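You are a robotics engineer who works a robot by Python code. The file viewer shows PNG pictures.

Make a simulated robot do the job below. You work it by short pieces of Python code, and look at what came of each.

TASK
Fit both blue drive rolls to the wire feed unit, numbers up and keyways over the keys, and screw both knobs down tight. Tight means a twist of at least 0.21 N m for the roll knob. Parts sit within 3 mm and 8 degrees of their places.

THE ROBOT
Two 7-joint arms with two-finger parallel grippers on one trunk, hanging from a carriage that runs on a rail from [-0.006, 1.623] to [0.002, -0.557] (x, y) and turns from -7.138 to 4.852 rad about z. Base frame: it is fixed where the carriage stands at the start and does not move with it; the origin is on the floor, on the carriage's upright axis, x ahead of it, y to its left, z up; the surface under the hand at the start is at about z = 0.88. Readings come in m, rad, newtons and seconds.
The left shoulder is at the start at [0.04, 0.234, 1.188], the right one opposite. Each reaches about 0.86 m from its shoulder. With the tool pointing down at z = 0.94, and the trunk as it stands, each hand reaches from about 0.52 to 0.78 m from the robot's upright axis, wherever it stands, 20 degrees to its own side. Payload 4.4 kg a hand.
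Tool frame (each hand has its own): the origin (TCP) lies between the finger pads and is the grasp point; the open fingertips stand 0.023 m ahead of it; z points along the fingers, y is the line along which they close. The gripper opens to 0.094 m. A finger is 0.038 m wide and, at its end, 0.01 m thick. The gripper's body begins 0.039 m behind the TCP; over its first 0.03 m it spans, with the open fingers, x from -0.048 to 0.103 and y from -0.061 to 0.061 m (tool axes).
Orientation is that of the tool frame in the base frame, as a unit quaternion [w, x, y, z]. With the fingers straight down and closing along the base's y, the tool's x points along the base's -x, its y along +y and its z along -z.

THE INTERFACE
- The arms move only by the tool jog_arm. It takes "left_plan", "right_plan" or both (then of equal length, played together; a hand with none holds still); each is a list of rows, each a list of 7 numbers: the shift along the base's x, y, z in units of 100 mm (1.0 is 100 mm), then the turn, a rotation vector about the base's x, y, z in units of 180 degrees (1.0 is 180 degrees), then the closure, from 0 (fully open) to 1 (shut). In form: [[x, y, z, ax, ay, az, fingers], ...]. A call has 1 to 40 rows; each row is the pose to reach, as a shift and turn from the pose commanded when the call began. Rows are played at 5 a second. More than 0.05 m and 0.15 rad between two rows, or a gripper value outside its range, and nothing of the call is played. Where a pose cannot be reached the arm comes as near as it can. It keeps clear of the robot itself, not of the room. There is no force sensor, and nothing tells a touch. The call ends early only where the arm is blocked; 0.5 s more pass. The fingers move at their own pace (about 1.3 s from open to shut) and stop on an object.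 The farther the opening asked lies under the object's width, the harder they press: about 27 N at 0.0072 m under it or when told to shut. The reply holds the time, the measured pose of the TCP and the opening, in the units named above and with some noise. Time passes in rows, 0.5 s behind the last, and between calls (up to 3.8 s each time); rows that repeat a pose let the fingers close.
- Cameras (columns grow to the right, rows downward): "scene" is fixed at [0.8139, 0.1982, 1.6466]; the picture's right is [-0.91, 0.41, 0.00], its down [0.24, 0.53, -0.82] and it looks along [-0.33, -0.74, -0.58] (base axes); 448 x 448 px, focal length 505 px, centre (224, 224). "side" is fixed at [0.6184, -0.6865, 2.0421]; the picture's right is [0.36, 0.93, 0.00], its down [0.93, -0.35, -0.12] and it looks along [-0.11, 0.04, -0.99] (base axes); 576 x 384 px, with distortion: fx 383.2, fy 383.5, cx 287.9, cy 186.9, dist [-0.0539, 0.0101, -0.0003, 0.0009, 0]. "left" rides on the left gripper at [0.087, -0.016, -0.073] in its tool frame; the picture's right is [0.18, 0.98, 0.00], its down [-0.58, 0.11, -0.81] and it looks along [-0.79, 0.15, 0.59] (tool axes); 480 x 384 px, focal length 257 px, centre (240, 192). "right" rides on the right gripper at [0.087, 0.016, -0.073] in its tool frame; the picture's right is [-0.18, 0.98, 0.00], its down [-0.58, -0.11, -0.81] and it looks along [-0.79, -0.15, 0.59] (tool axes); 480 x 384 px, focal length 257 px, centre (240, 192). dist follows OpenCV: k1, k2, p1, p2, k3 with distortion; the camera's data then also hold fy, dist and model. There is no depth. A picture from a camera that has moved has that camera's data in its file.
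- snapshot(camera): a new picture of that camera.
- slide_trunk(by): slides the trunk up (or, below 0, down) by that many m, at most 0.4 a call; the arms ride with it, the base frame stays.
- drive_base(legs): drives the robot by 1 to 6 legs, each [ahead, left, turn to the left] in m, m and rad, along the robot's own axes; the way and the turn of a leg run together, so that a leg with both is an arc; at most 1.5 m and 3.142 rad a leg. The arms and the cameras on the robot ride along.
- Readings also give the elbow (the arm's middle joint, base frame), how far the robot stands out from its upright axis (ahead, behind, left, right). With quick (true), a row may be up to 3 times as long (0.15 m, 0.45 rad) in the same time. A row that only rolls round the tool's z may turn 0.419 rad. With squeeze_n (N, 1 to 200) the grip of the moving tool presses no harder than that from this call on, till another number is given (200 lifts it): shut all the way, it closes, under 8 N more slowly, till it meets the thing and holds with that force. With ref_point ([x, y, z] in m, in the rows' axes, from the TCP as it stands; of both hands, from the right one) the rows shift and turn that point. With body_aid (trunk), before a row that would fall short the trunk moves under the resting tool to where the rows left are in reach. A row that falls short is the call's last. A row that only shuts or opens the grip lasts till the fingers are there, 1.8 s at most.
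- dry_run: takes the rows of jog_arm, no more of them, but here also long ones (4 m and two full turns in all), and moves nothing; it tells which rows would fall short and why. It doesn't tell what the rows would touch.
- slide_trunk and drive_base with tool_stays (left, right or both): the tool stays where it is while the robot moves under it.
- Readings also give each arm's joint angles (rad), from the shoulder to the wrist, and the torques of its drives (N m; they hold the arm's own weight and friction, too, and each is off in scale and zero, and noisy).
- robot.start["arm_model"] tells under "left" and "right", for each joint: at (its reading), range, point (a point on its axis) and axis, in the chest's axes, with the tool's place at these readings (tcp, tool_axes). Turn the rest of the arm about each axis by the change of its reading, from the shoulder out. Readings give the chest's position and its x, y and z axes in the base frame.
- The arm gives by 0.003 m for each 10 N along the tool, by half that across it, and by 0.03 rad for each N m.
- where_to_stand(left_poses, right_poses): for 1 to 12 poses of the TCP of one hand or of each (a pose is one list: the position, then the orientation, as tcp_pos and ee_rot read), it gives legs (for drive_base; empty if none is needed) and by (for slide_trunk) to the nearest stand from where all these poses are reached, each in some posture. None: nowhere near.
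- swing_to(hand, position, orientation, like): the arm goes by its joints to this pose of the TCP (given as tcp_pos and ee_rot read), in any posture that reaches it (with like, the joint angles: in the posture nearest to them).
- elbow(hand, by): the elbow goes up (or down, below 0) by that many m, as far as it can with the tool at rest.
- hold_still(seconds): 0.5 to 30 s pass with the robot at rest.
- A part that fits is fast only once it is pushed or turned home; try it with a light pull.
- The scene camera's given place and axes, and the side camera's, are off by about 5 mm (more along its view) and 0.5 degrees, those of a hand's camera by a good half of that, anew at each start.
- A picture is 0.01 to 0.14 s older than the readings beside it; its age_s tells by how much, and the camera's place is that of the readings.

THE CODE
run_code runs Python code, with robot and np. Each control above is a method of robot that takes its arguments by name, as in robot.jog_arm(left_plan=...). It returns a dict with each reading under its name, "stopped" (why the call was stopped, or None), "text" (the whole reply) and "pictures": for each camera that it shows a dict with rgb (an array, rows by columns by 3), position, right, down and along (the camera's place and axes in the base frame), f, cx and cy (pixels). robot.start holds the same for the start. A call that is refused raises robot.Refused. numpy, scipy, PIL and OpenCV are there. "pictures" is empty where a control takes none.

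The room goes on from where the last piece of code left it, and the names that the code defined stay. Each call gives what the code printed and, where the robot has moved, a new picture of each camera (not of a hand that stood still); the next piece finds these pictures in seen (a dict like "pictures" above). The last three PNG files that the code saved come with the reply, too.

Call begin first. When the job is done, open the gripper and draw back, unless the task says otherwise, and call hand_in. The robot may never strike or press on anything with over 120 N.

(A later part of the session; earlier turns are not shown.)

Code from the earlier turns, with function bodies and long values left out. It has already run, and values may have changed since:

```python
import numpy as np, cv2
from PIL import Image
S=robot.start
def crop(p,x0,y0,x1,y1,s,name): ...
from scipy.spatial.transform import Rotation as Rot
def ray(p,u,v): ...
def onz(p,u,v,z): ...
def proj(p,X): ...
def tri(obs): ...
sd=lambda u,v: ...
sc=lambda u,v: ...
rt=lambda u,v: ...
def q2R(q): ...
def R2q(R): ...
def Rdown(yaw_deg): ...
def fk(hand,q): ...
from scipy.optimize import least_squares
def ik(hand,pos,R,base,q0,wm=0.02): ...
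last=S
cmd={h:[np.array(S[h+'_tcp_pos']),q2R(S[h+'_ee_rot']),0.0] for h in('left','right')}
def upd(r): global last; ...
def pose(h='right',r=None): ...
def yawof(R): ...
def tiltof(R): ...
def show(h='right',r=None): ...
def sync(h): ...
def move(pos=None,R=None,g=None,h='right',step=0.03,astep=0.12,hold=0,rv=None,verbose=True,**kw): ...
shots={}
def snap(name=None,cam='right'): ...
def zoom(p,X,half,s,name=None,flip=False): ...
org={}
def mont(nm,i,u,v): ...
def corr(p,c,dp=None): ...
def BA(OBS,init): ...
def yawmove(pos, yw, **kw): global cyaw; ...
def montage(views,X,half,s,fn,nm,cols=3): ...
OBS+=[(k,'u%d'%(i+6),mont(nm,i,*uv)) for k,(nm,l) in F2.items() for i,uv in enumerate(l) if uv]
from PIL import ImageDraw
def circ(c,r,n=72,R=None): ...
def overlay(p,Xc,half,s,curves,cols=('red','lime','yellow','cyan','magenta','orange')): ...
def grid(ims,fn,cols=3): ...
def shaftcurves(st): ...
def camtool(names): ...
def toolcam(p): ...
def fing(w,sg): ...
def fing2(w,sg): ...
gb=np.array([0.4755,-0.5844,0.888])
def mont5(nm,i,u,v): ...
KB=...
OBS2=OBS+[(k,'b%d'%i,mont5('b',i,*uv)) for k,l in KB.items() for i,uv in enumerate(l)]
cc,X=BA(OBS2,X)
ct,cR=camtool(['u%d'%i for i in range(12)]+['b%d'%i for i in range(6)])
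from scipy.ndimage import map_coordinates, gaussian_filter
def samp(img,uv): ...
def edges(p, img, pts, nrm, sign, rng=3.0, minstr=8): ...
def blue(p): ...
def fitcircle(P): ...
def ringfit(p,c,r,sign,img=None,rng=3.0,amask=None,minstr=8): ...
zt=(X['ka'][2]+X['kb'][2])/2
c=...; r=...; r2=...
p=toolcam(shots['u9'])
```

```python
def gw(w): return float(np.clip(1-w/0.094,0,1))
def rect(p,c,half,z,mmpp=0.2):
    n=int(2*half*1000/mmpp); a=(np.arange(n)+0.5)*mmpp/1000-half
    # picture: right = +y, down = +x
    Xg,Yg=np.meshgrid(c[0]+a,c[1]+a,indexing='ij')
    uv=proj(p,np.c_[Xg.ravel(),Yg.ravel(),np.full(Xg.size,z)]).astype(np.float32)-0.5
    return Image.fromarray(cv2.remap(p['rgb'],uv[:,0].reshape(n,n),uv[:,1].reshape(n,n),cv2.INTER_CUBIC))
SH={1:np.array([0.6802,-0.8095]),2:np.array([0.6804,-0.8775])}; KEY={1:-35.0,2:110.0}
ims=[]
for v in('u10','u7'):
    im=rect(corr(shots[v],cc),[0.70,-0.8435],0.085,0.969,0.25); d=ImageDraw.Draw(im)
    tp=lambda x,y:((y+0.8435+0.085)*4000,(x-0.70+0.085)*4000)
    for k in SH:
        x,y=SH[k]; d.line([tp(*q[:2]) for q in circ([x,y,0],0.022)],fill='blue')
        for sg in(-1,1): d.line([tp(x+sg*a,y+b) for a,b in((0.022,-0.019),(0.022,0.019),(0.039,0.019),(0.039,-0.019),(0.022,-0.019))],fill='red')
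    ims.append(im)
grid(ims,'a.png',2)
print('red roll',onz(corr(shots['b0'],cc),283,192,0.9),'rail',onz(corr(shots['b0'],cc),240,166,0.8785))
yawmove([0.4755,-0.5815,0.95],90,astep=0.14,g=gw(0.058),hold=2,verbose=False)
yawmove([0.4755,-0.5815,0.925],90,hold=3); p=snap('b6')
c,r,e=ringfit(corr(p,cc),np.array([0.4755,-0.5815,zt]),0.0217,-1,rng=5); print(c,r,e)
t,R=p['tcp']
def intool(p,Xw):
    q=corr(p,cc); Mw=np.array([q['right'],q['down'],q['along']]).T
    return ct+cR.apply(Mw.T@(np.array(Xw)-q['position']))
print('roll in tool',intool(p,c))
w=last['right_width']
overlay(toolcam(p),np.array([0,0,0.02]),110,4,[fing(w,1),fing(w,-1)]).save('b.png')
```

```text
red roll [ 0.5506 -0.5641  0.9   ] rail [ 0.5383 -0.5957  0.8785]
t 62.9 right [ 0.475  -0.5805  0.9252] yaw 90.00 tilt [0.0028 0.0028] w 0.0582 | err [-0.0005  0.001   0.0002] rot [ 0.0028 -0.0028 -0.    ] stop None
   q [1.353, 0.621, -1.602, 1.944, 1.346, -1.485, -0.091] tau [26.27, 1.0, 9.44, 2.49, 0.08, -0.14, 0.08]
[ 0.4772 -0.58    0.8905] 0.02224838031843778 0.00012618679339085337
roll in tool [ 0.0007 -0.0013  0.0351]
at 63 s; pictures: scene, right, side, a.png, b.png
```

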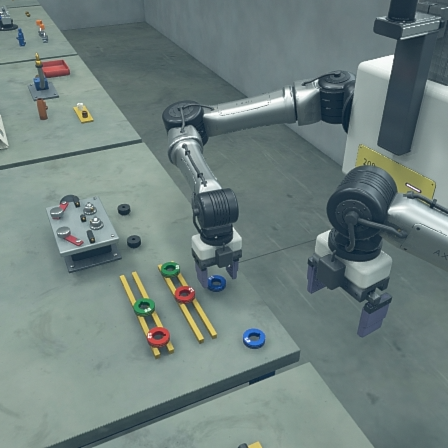

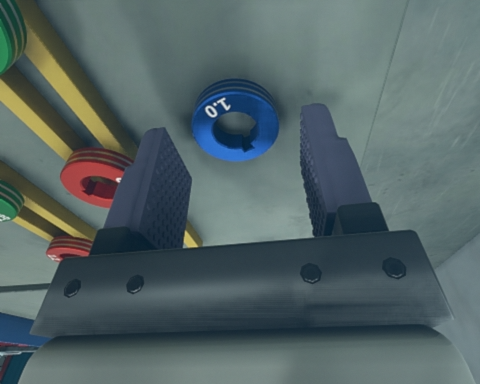

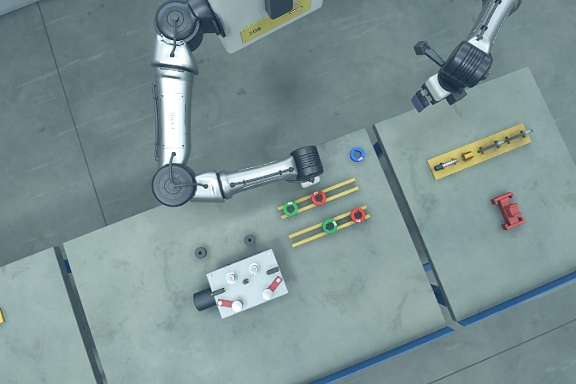

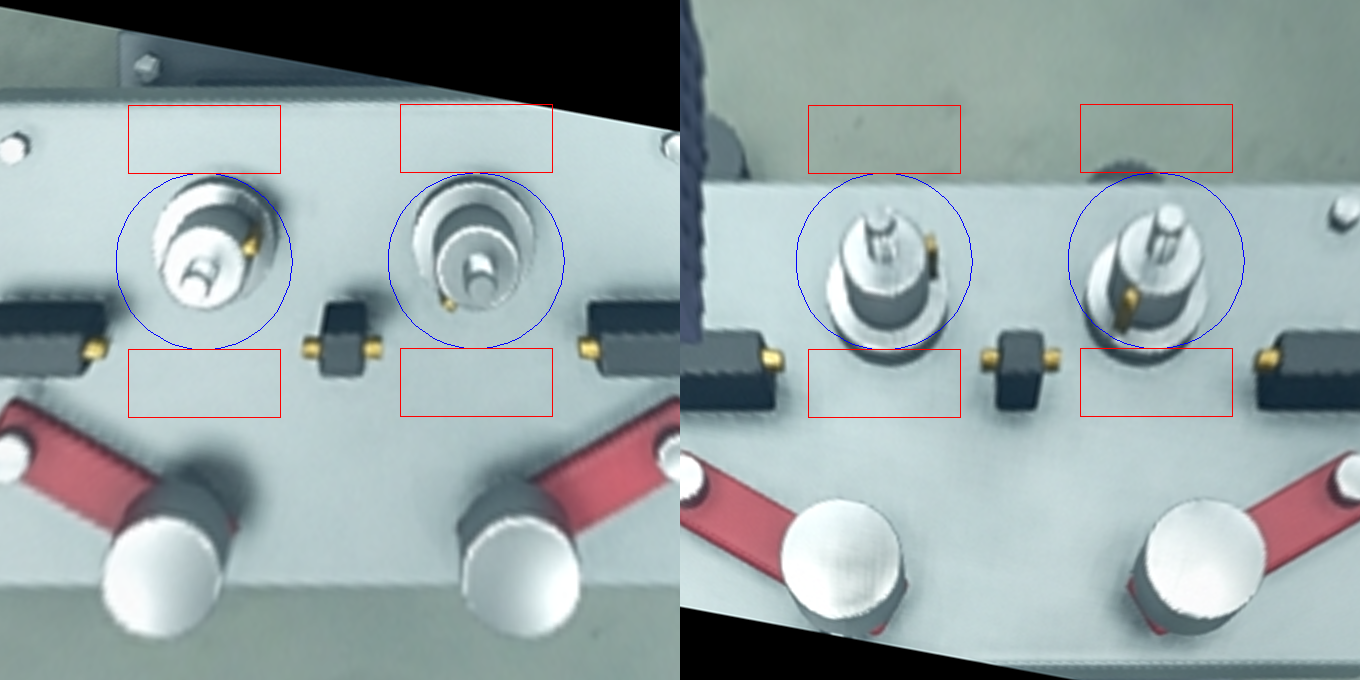

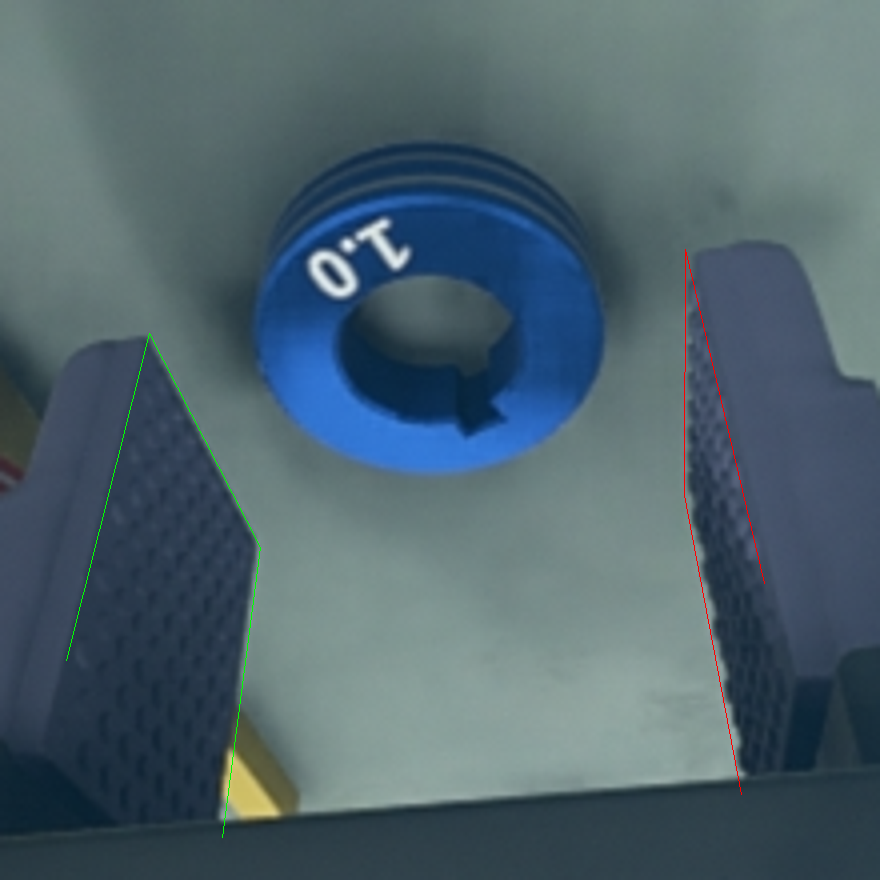

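```python
yawmove([0.4768,-0.5818,0.904],90,step=0.007,hold=2); p=snap('b7')
c,r,e=ringfit(corr(p,cc),np.array([0.476,-0.581,zt]),0.0217,-1,rng=5); print(c,r,e,'roll in tool',intool(p,c))
move(g=gw(0.046),hold=1,verbose=False)
move(g=1.0,hold=4); p=snap('b8')
zoom(p,[235,150],90,5,'a.png');
```

```text
t 64.1 right [ 0.4759 -0.5814  0.9043] yaw 90.00 tilt [0.0028 0.0028] w 0.0582 | err [-0.0009  0.0004  0.0003] rot [ 0.0028 -0.0028 -0.    ] stop None
   q [1.319, 0.616, -1.62, 1.922, 1.309, -1.459, -0.099] tau [26.82, 0.96, 9.59, 2.15, 0.08, -0.1, -0.02]
[ 0.4754 -0.5815  0.8905] 0.022207191467980544 0.00010528037395834966 roll in tool [ 0.0008 -0.0009  0.0137]
t 66.9 right [ 0.476  -0.5814  0.9043] yaw 90.00 tilt [0.0028 0.0028] w 0.043 | err [-0.0008  0.0004  0.0003] rot [ 0.0028 -0.0028 -0.    ] stop None
   q [1.319, 0.616, -1.62, 1.922, 1.307, -1.459, -0.099] tau [26.17, 0.47, 9.43, 2.33, 0.09, -0.11, 0.03]
a.png origin 145 60 scale 5
at 67 s; pictures: scene, right, side, a.png
```

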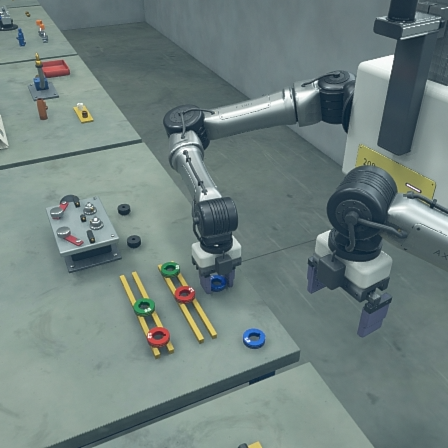

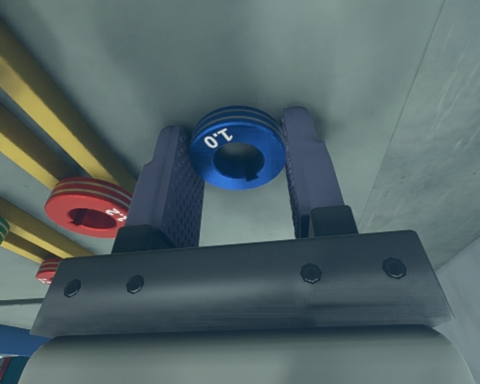

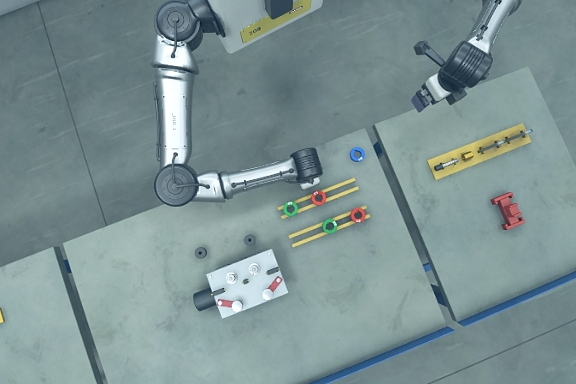

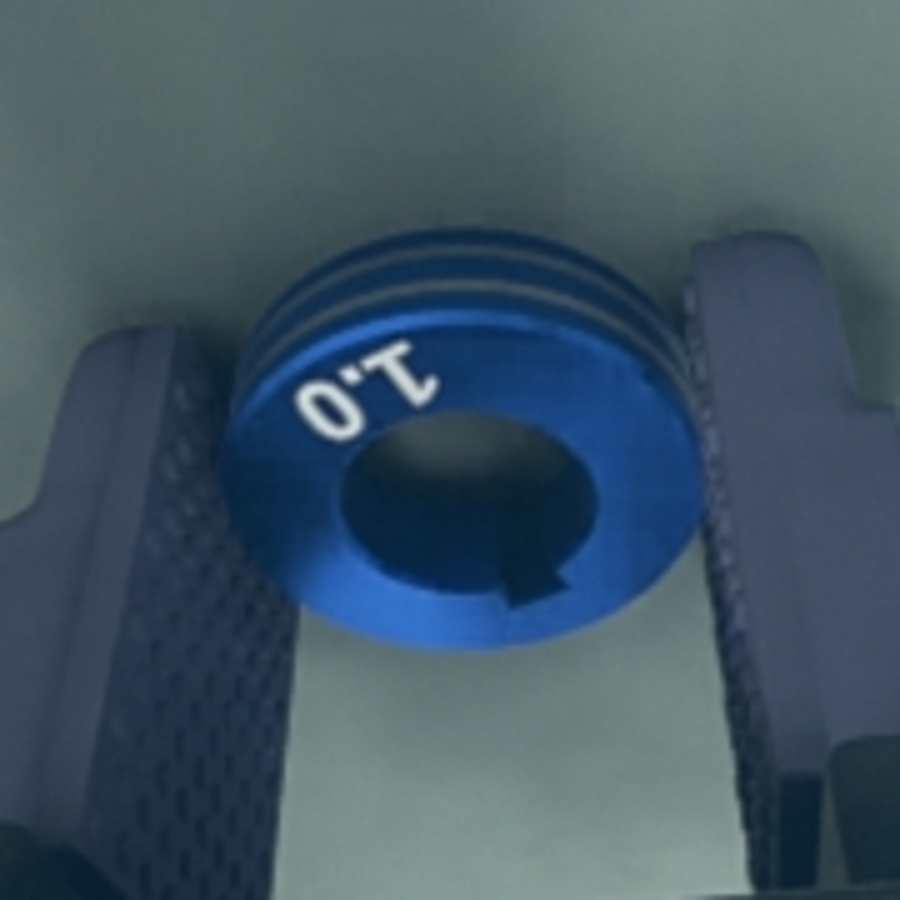

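```python
yawmove([0.4768,-0.5818,0.93],90,step=0.01,verbose=False)
yawmove([0.4768,-0.5818,1.05],90,verbose=False)
yawmove([0.6804,-0.8785,1.05],90,hold=2); snap('h0')
yawmove([0.6804,-0.8785,1.03],90,step=0.01,hold=3); p=snap('h1')
zoom(p,[235,140],100,5,'a.png');
```

```text
t 72.4 right [ 0.6791 -0.8771  1.049 ] yaw 90.00 tilt [0.0028 0.0028] w 0.043 | err [-0.0013  0.0014 -0.001 ] rot [ 0.0028 -0.0028 -0.    ] stop None
   q [1.527, 0.892, -1.452, 1.187, 1.515, -1.637, -1.134] tau [30.08, -0.15, 9.63, 1.27, 0.04, -0.12, 0.06]
t 73.4 right [ 0.6804 -0.8779  1.0286] yaw 90.00 tilt [0.0028 0.0028] w 0.043 | err [ 0.      0.0006 -0.0014] rot [ 0.0028 -0.0028 -0.    ] stop None
   q [1.494, 0.892, -1.452, 1.189, 1.504, -1.604, -1.133] tau [30.19, 0.94, 9.26, 1.17, 0.06, -0.1, 0.04]
a.png origin 135 40 scale 5
at 73 s; pictures: scene, right, side, a.png
```

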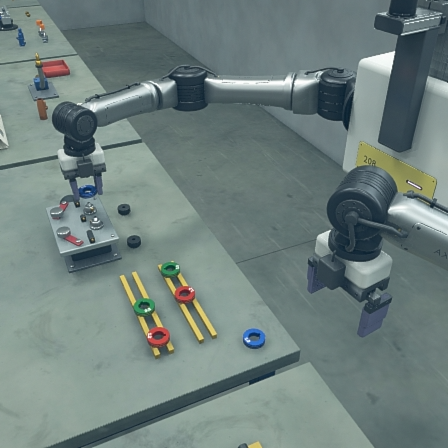

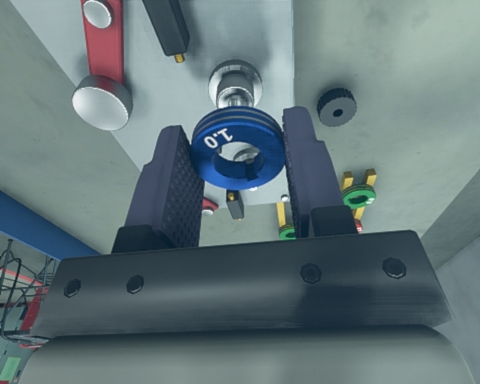

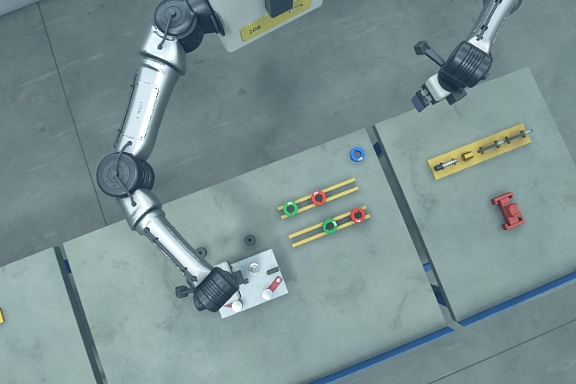

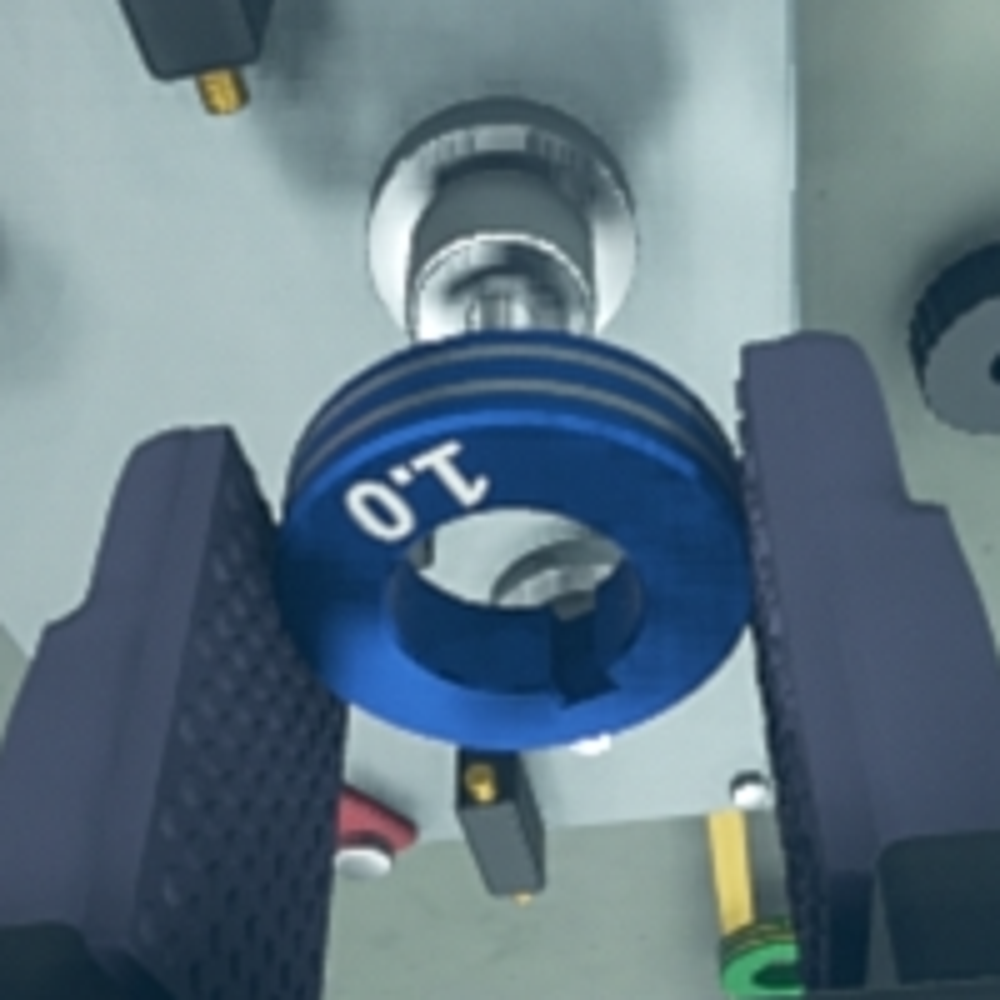

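```python
def fitring3(p,c,r,sign,img,rng=3,minstr=6,amask=None):
    # free xyz, fixed radius, circle in plane z=const of p's frame
    c=np.array(c,float)
    for it in range(3):
        P=circ(c,r,120);uv,ok=edges(p,img,P,(P-c)/r,sign,rng if it==0 else 2.0,minstr)
        if amask is not None: ok&=amask(np.linspace(0,360,121))
        U=uv[ok]; rays=np.array([ray(p,*u)[1] for u in U]); o=np.array(p['position'])
        def f(x):
            Q=o+rays*((x[2]-o[2])/rays[:,2])[:,None]; return np.hypot(Q[:,0]-x[0],Q[:,1]-x[1])-r
        s=least_squares(f,c,loss='soft_l1',f_scale=0.0002,x_scale=0.001); c=s.x
    return c,np.median(abs(f(c))),ok.sum()
for n in('b7','b8','h0','h1'):
    p=toolcam(shots[n]); print(n,ringfit(p,np.array([0.0008,0.0,0.0137]),0.022,-1,minstr=5),fitring3(p,[0.0008,0,0.0137],0.022,-1,blue(p)))
p=toolcam(shots['b8'])
c,r,e=ringfit(p,np.array([0.0008,0.0,0.0137]),0.022,-1,minstr=5)
ka=onz(p,145+572/5,60+590/5,0.0137);kb=onz(p,145+510/5,60+610/5,0.0137); km=(ka+kb)/2-c
print('keyway in tool',np.degrees(np.arctan2(km[1],km[0])),np.hypot(*km[:2]),np.linalg.norm(ka-kb),'world',np.degrees(np.arctan2(*Rdown(90).apply(km)[[1,0]])))
ZS=0.9805
def shaftcurves(st):
    return [circ(st,0.003),circ(st-[0,0,0.0095],0.0105),circ(st-[0,0,0.021],0.011),circ(st-[0,0,0.021],0.016),circ(st-[0,0,0.026],0.016)]
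def pin(p,X0,uv):
    # shift camera so that X0 projects on uv
    Y=onz(p,*uv,X0[2]); q=dict(p); q['position']=p['position']+(X0-Y); return q
ims=[]
for k,v,uv in OBS:
    if k=='st2' and v in('u3','u4','u8','u5'): ims.append(overlay(pin(corr(shots[v],cc),X['st2'],uv),X['st2']-[0,0,0.015],40,6,shaftcurves(X['st2'])))
for v in('h0','h1'): ims.append(overlay(corr(shots[v],cc),X['st2']-[0,0,0.015],40,6,shaftcurves(X['st2'])))
grid(ims,'a.png')
```

```text
b7 (array([ 0.0009, -0.0009,  0.0137]), np.float64(0.0221658267405349), np.float64(0.00011161782993860184)) (array([ 0.0015, -0.0008,  0.0131]), np.float64(0.00011146644575701914), np.int64(121))
b8 (array([ 0.0009, -0.0001,  0.0137]), np.float64(0.02213100121543146), np.float64(0.00011991744876295105)) (array([ 0.0015, -0.    ,  0.0132]), np.float64(0.00011693480974563422), np.int64(106))
h0 (array([ 0.001 , -0.0003,  0.0137]), np.float64(0.02199003623557081), np.float64(0.0003026298533052047)) (array([ 0.0011, -0.0003,  0.0137]), np.float64(0.00030230734945454855), np.int64(104))
h1 (array([ 0.0013, -0.0003,  0.0137]), np.float64(0.02180153440535106), np.float64(0.00032975925348477896)) (array([ 0.0006, -0.0004,  0.0143]), np.float64(0.00032010432434878555), np.int64(101))
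keyway in tool 161.02073269327212 0.0158443899598837 0.006871435839068736 world 108.97926730672786
at 73 s; pictures: a.png
```

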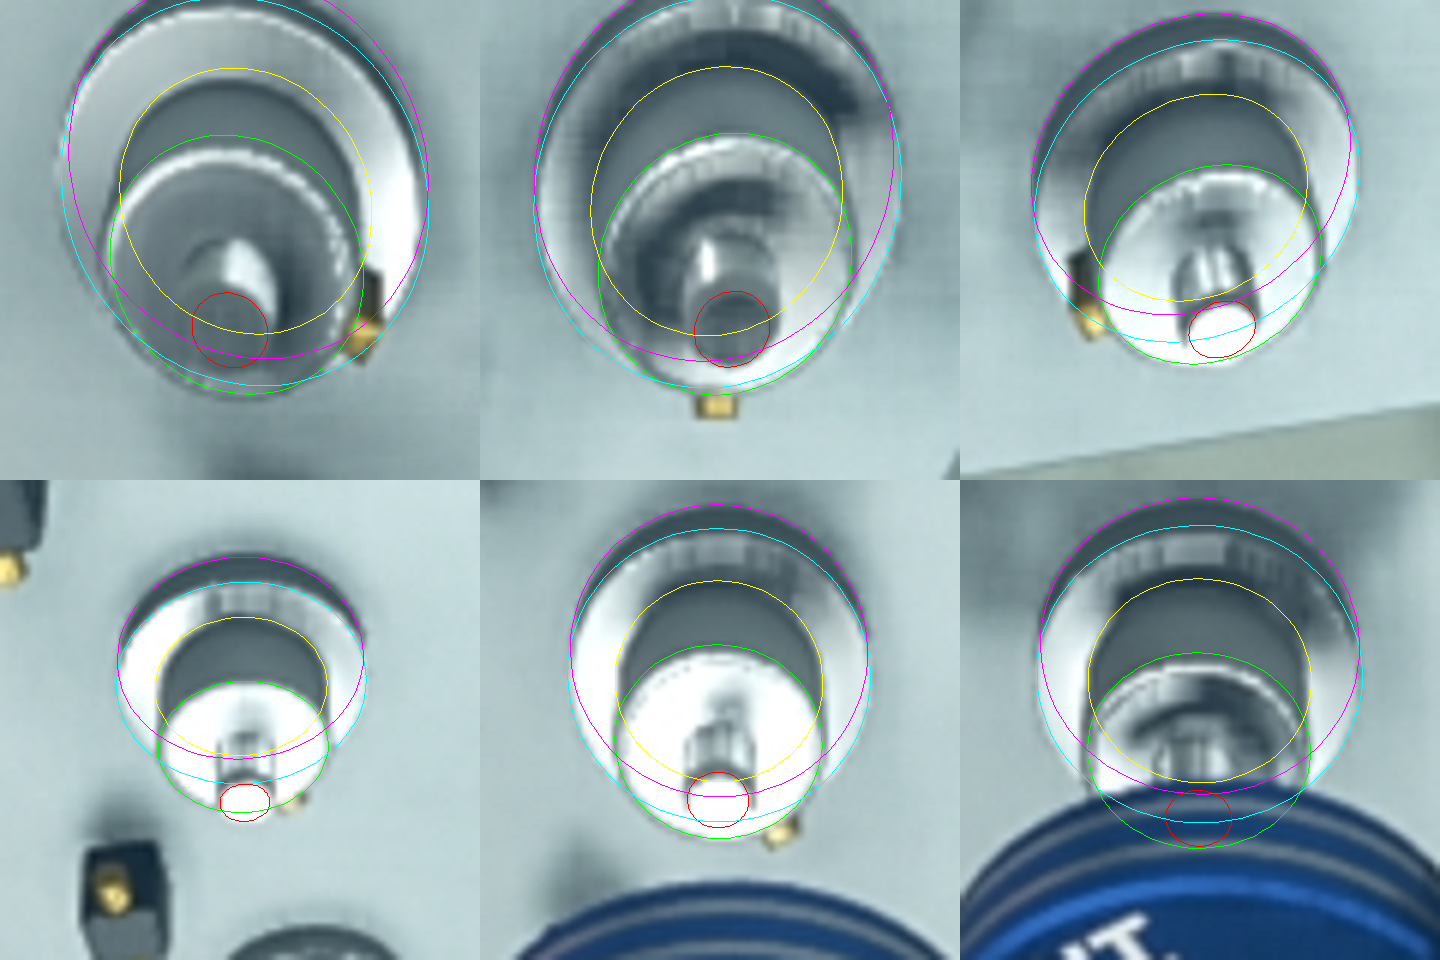

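```python
RT=np.array([0.001,-0.0002,0.0137])
def inworld(p,Xt):
    q=corr(p,cc); Mw=np.array([q['right'],q['down'],q['along']]).T
    return q['position']+Mw@cR.inv().apply(np.array(Xt)-ct)
for n in('h0','h1'): print(n,inworld(shots[n],RT),inworld(shots[n],RT)[:2]-SH[2])
d=SH[2]-inworld(shots['h1'],RT)[:2]
yawmove(np.r_[cmd['right'][0][:2]+d,1.016],91,step=0.005,hold=3); p=snap('h2'); print(inworld(p,RT),inworld(p,RT)[:2]-SH[2])
yawmove(np.r_[cmd['right'][0][:2],1.0015],91,step=0.004,hold=3); p=snap('h3'); print(inworld(p,RT),inworld(p,RT)[:2]-SH[2])
def shaftcurves(st):
    return [circ(st,0.003),circ(st-[0,0,0.009],0.010),circ(st-[0,0,0.021],0.011),circ(st-[0,0,0.021],0.016),circ(st-[0,0,0.026],0.016)]
grid([overlay(corr(shots[v],cc),X['st2']-[0,0,0.005],60,6,shaftcurves(X['st2'])) for v in('h2','h3')],'a.png',2)
```

```text
h0 [ 0.6794 -0.8774  1.0354] [-0.001   0.0001]
h1 [ 0.6795 -0.8775  1.0165] [-0.0009  0.    ]
t 74.7 right [ 0.6795 -0.8782  1.0156] yaw 90.89 tilt [0.0014 0.0043] w 0.043 | err [-0.0018  0.0003 -0.0004] rot [ 0.0043 -0.0014 -0.0019] stop None
   q [1.47, 0.89, -1.452, 1.182, 1.499, -1.58, -1.155] tau [30.13, 0.57, 9.24, 1.07, 0.05, -0.11, 0.02]
[ 0.6806 -0.8784  1.0015] [ 0.0002 -0.0009]
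t 76.2 right [ 0.6791 -0.879   1.0007] yaw 90.89 tilt [0.0042 0.0043] w 0.043 | err [-0.0022 -0.0005 -0.0008] rot [ 0.0043 -0.0042 -0.0019] stop None
   q [1.445, 0.89, -1.452, 1.18, 1.492, -1.555, -1.155] tau [29.89, 1.53, 9.28, 0.97, 0.09, -0.12, 0.03]
[ 0.6807 -0.8782  0.9875] [ 0.0003 -0.0007]
at 76 s; pictures: scene, right, side, a.png
```

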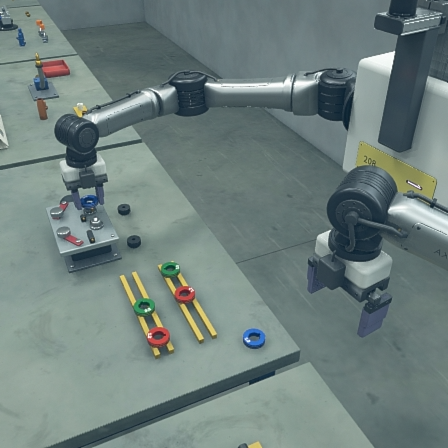

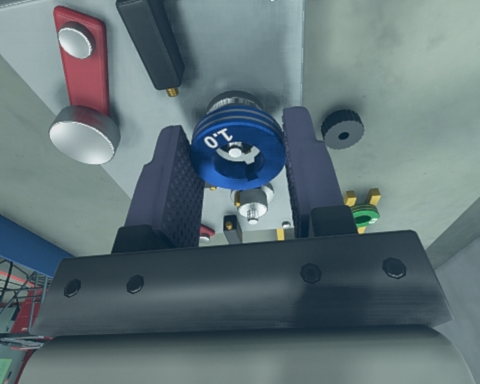

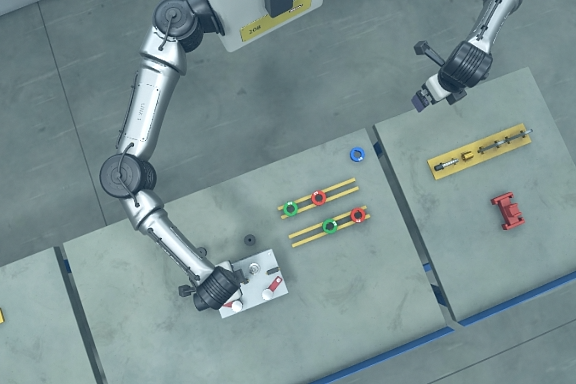

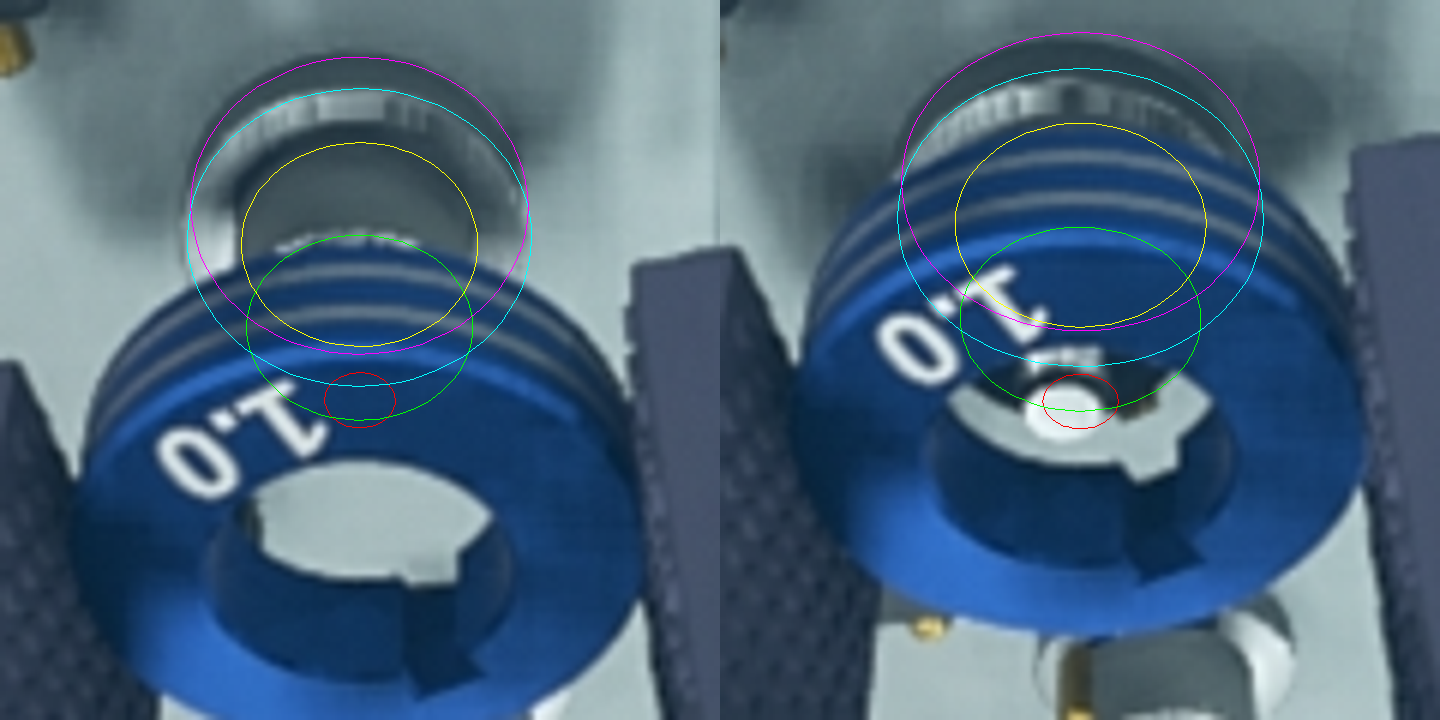

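```python
p=shots['h3'];im,x0,y0=zoom(corr(p,cc),X['st2']-[0,0,0.005],60,6)
uv=(x0+342/6,y0+412/6)
for z in(0.0195,0.0205,0.0215): print(z,onz(toolcam(p),*uv,z)-RT)
zoom(p,[240,175],60,8,'a.png');
```

```text
0.0195 [-0.0002 -0.0012  0.0058]
0.0205 [-0.0012 -0.0014  0.0068]
0.0215 [-0.0021 -0.0015  0.0078]
a.png origin 180 115 scale 8
at 76 s; pictures: a.png
```

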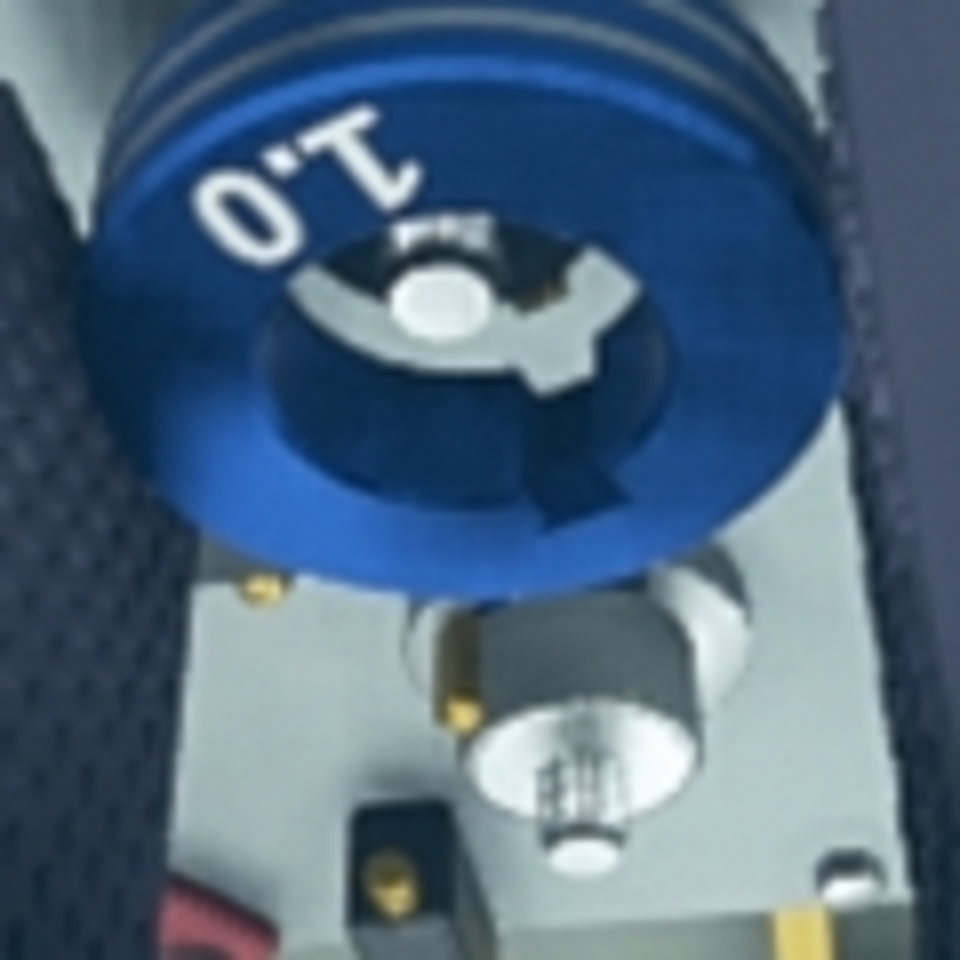

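```python
def locate(p,obs,rsig=0.003):
    q0=corr(p,cc)
    def mk(x):
        q=dict(q0);q['position']=q0['position']+x[:3];R=Rot.from_rotvec(x[3:])
        for k in('right','down','along'): q[k]=R.apply(q0[k])
        return q
    def f(x):
        q=mk(x); return np.r_[np.concatenate([(proj(q,Xw)[0]-uv)/0.3 for Xw,uv in obs]),x[:3]/0.001,x[3:]/rsig]
    s=least_squares(f,np.zeros(6),x_scale=0.001);q=mk(s.x)
    print('shift mm',(s.x[:3]*1000).round(1),'rot',s.x[3:],'res',(s.fun[:-6]*0.3).round(2))
    return q
def inworld2(q,Xt):
    Mw=np.array([q['right'],q['down'],q['along']]).T
    return q['position']+Mw@cR.inv().apply(np.array(Xt)-ct)
z8=lambda u,v:np.array([180+u/8,115+v/8])
q=locate(shots['h3'],[(X['st2'],z8(441,301)),(X['st1'],z8(583,856)),(X['k1'],z8(461,715))])
w=inworld2(q,RT);print(w,SH[2]-w[:2])
```

```text
shift mm [-1.5 -0.9  0. ] rot [0.0005 0.0004 0.0002] res [ 0.14 -0.13  0.3   0.04 -0.43  0.1 ]
[ 0.6791 -0.879   0.9876] [0.0013 0.0015]
at 76 s; pictures: none, as the robot has not moved
```

```python
yawmove(cmd['right'][0]+[0.0013,0.0013,-0.002],91,hold=3); p=snap('h4')
zoom(p,[240,175],60,8,'a.png');
```

```text
t 77.1 right [ 0.6814 -0.8764  1.0005] yaw 90.89 tilt [0.0042 0.0043] w 0.043 | err [-0.0012  0.0008  0.001 ] rot [ 0.0043 -0.0042 -0.0019] stop None
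   q [1.443, 0.883, -1.452, 1.173, 1.491, -1.553, -1.157] tau [29.78, 1.33, 9.38, 1.23, 0.07, -0.11, 0.04]
a.png origin 180 115 scale 8
at 77 s; pictures: scene, side, a.png
```

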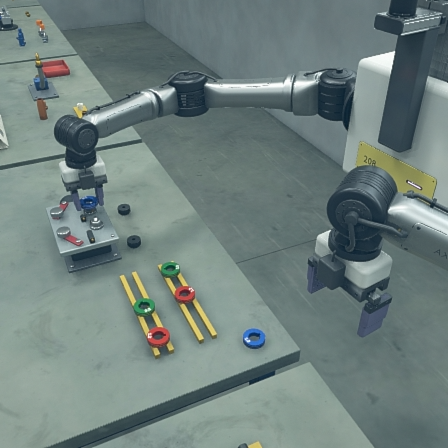

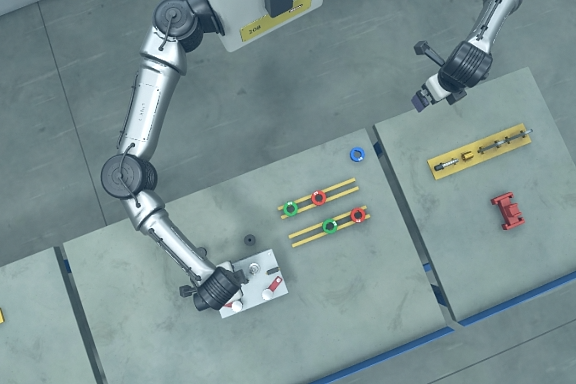

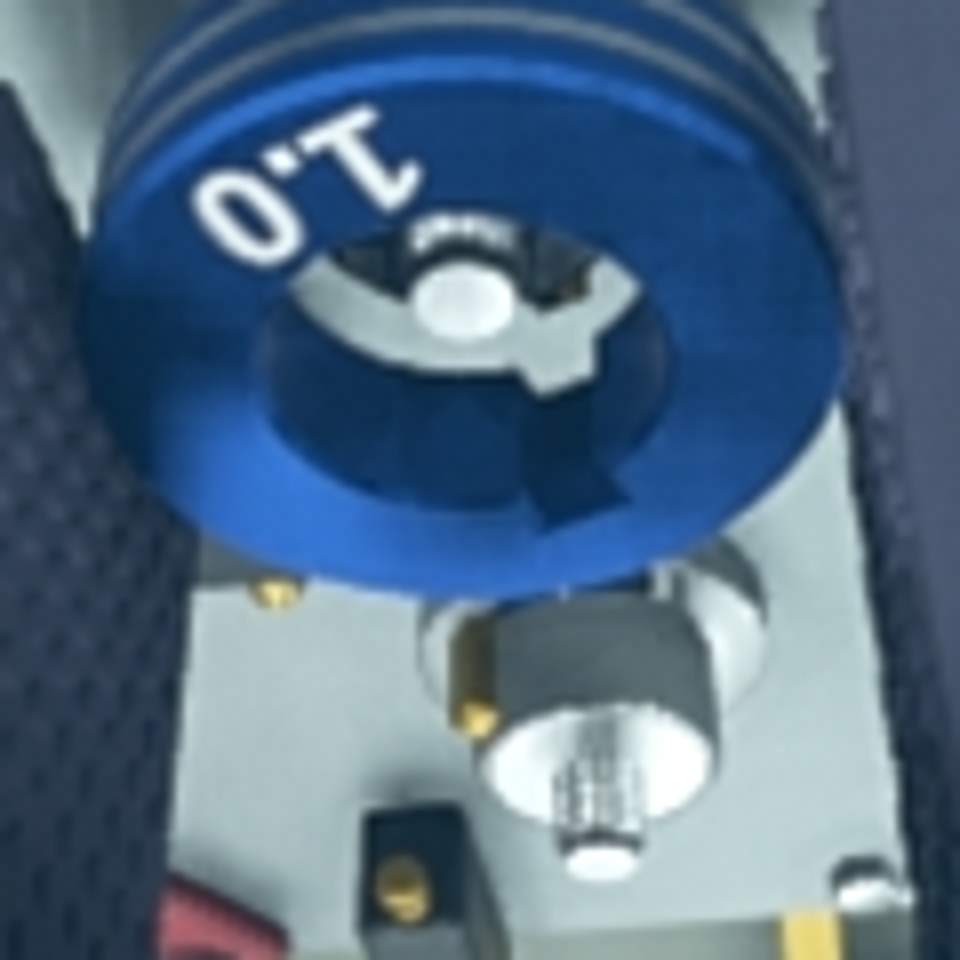

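```python
q=locate(shots['h4'],[(X['st2'],z8(463,299)),(X['st1'],z8(600,862)),(X['k1'],z8(477,719))])
w=inworld2(q,RT);d=SH[2]-w[:2];print(w,d)
if np.abs(d).max()<0.0007:
    for i in range(3):
        move(cmd['right'][0]+[0,0,-0.0025],step=0.00125,hold=1)
        if last['right_joint torques'][0]<24: break
    p=snap('h5'); zoom(p,[240,175],60,8,'a.png');
```

```text
shift mm [-0.9 -0.6  0.3] rot [ 0.0009 -0.0003 -0.0015] res [ 0.21 -0.1   0.27  0.05 -0.53  0.09]
[ 0.6808 -0.8776  0.986 ] [-0.0004  0.0001]
t 78.2 right [ 0.6821 -0.8756  0.9962] yaw 90.89 tilt [0.0014 0.0043] w 0.043 | err [-0.0005  0.0016 -0.0008] rot [ 0.0043 -0.0014 -0.0019] stop None
   q [1.438, 0.88, -1.452, 1.168, 1.489, -1.55, -1.159] tau [30.13, 1.1, 9.56, 1.42, 0.01, -0.18, 0.08]
t 78.8 right [ 0.6813 -0.8778  0.9939] yaw 90.89 tilt [0.0014 0.0043] w 0.043 | err [-0.0013 -0.0006 -0.0006] rot [ 0.0043 -0.0014 -0.0019] stop None
   q [1.433, 0.881, -1.452, 1.169, 1.487, -1.545, -1.161] tau [29.5, 1.57, 9.36, 1.21, 0.0, -0.02, 0.02]
t 79.5 right [ 0.6809 -0.8773  0.9922] yaw 90.89 tilt [0.0042 0.0043] w 0.043 | err [-0.0017 -0.0001  0.0002] rot [ 0.0043 -0.0042 -0.0019] stop None
   q [1.429, 0.881, -1.452, 1.168, 1.487, -1.541, -1.161] tau [29.27, 1.24, 9.19, 0.95, 0.0, -0.02, 0.0]
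a.png origin 180 115 scale 8
at 80 s; pictures: scene, right, side, a.png
```

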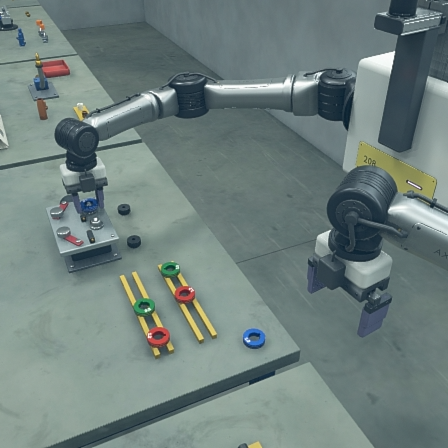

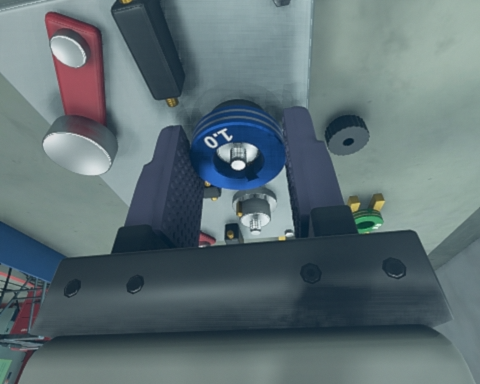

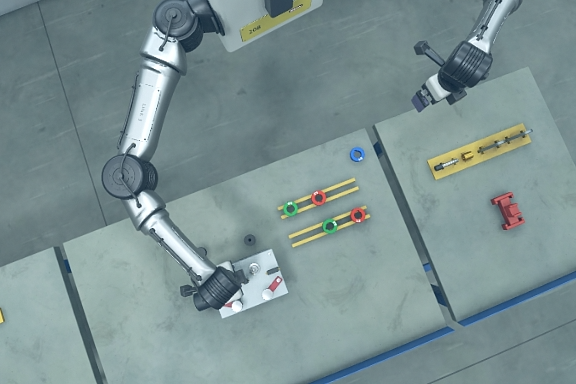

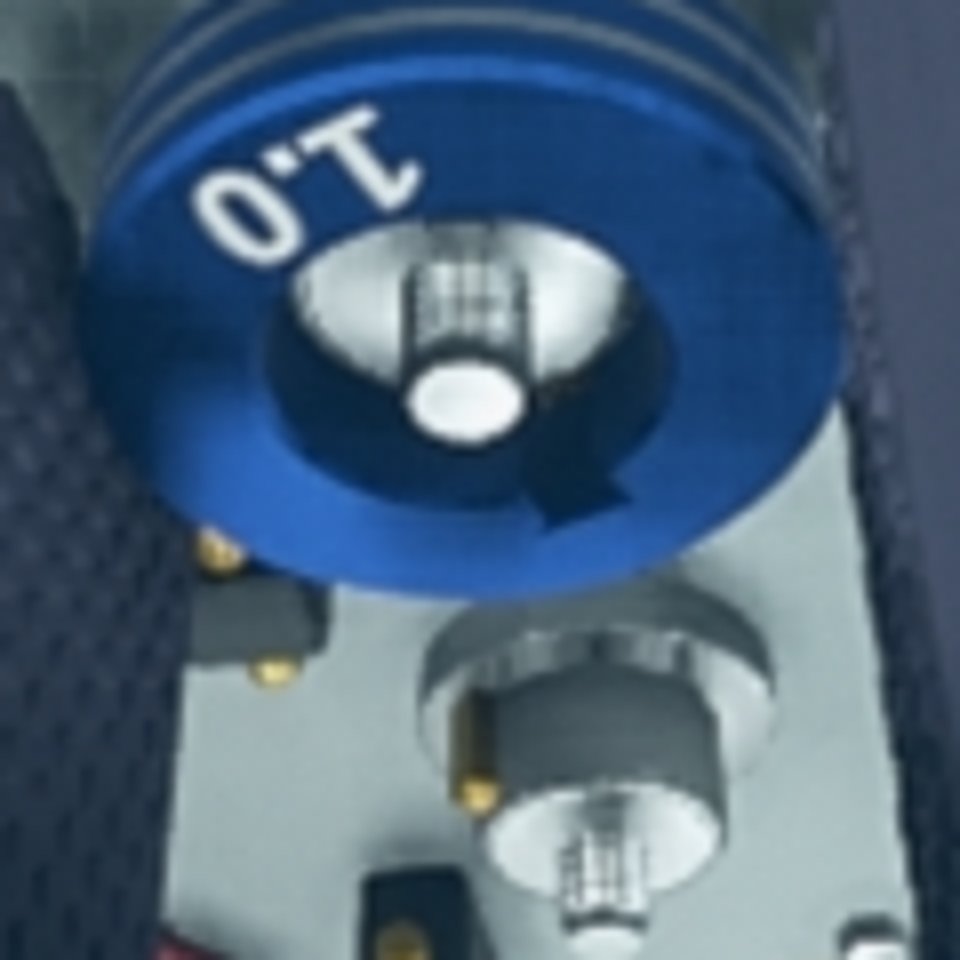

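```python
for i in range(6):
    move(cmd['right'][0]+[0,0,-0.002 if i<2 else -0.0015],step=0.001,hold=1)
    if last['right_joint torques'][0]<25.5: break
p=snap('h6'); zoom(p,[240,175],60,8,'a.png');
```

```text
t 80.2 right [ 0.6817 -0.8773  0.9895] yaw 90.89 tilt [0.0042 0.0043] w 0.043 | err [-0.0009 -0.0001 -0.0005] rot [ 0.0043 -0.0042 -0.0019] stop None
   q [1.428, 0.88, -1.452, 1.168, 1.485, -1.538, -1.159] tau [29.34, 1.44, 9.35, 1.15, 0.13, -0.03, 0.03]
t 81.0 right [ 0.6813 -0.8755  0.9882] yaw 90.89 tilt [0.0042 0.0043] w 0.043 | err [-0.0013  0.0017  0.0002] rot [ 0.0043 -0.0042 -0.0019] stop None
   q [1.422, 0.88, -1.452, 1.168, 1.484, -1.534, -1.159] tau [29.36, 1.27, 9.25, 1.1, 0.04, -0.07, 0.03]
t 81.7 right [ 0.682  -0.8756  0.986 ] yaw 90.89 tilt [0.0042 0.0043] w 0.043 | err [-0.0006  0.0016 -0.0005] rot [ 0.0043 -0.0042 -0.0019] stop None
   q [1.421, 0.88, -1.452, 1.166, 1.484, -1.531, -1.159] tau [29.48, 1.2, 9.25, 1.26, 0.05, -0.1, 0.02]
t 82.4 right [ 0.6809 -0.8759  0.9841] yaw 90.89 tilt [0.0042 0.0043] w 0.043 | err [-0.0017  0.0013 -0.0009] rot [ 0.0043 -0.0042 -0.0019] stop None
   q [1.417, 0.88, -1.452, 1.166, 1.482, -1.529, -1.159] tau [29.25, 1.07, 9.08, 0.89, 0.07, -0.1, 0.05]
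t 83.1 right [ 0.681  -0.8759  0.9841] yaw 90.89 tilt [0.0042 0.0043] w 0.043 | err [-0.0016  0.0013  0.0006] rot [ 0.0043 -0.0042 -0.0019] stop None
   q [1.417, 0.88, -1.45, 1.166, 1.482, -1.529, -1.159] tau [27.21, 1.55, 8.2, 1.14, -0.11, -0.04, 0.06]
t 83.8 right [ 0.6814 -0.8762  0.9841] yaw 90.89 tilt [0.0042 0.0043] w 0.043 | err [-0.0012  0.001   0.0021] rot [ 0.0043 -0.0042 -0.0019] stop None
   q [1.417, 0.878, -1.45, 1.162, 1.482, -1.529, -1.161] tau [23.67, 1.59, 6.99, 0.65, -0.14, 0.25, 0.06]
a.png origin 180 115 scale 8
at 84 s; pictures: scene, right, side, a.png
```

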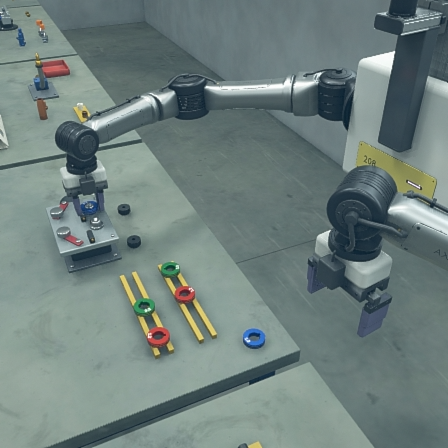

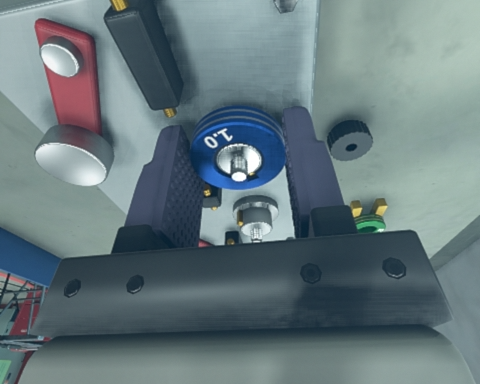

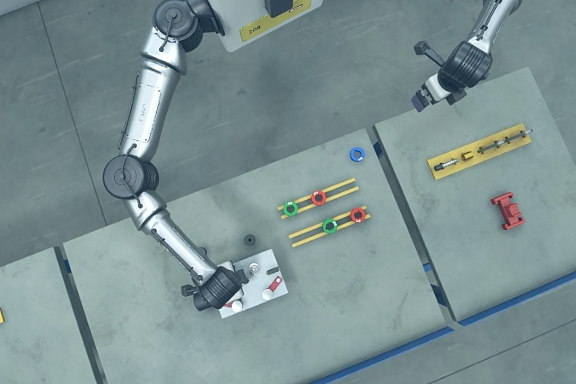

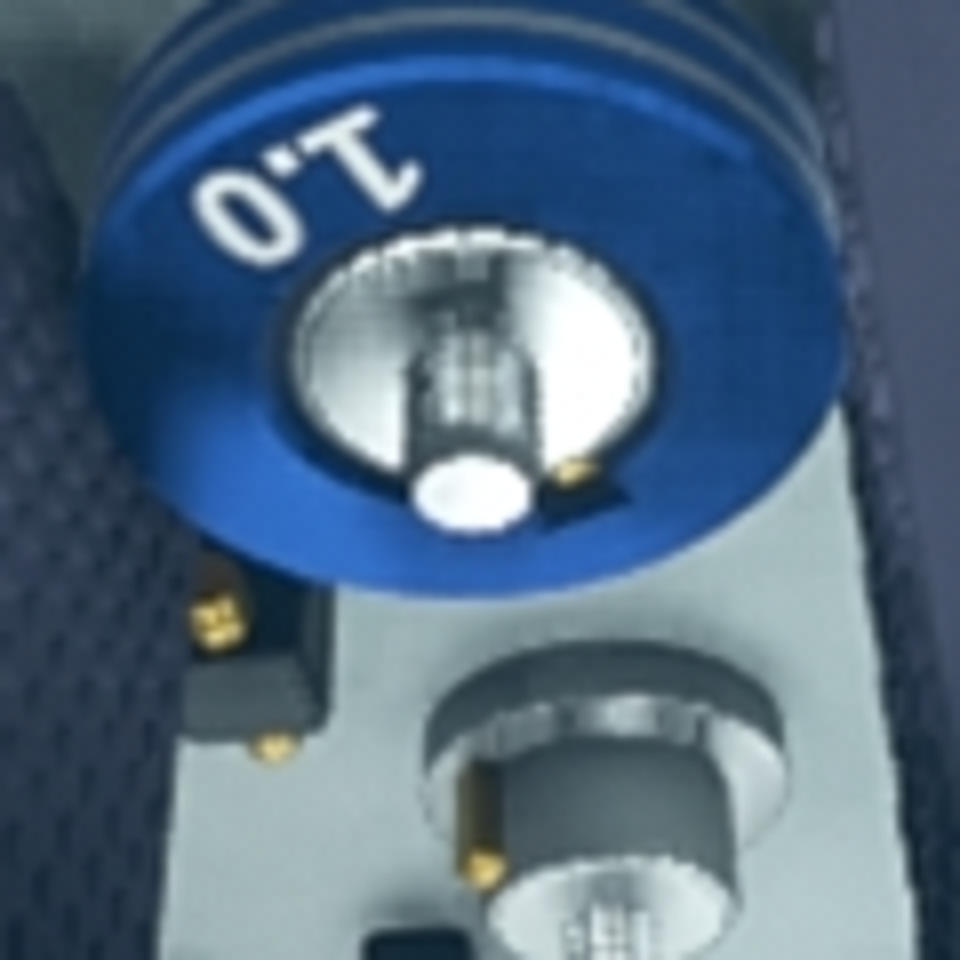

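```python
move(cmd['right'][0]+[0,0,0.002],verbose=False)
move(g=gw(0.056),hold=3)
move(cmd['right'][0]+[0,0,0.025],step=0.008,verbose=False)
move(np.r_[cmd['right'][0][:2],1.05],hold=2,verbose=False); p=snap('d2')
zoom(corr(p,cc),X['st2']-[0,0,0.01],50,8,'a.png')
print(onz(corr(S['pictures']['right'],cc),942/3,113/3,0.8905),onz(corr(S['pictures']['right'],cc),521/3,198/3,0.8905))
yawmove([0.50,-0.56,1.05],91,verbose=False)
print(pose('left')[0])
```

```text
t 85.6 right [ 0.6819 -0.8757  0.9838] yaw 90.89 tilt [0.0042 0.0043] w 0.0559 | err [-0.0007  0.0015 -0.0002] rot [ 0.0043 -0.0042 -0.0019] stop None
   q [1.415, 0.876, -1.45, 1.161, 1.482, -1.529, -1.161] tau [29.21, 1.95, 8.92, 1.35, 0.07, -0.15, 0.02]
a.png origin 189 29 scale 8
[ 0.4696 -0.4032  0.8905] [ 0.4718 -0.5807  0.8905]
[ 0.4317 -0.2218  1.1376]
at 91 s; pictures: scene, right, side, a.png
```

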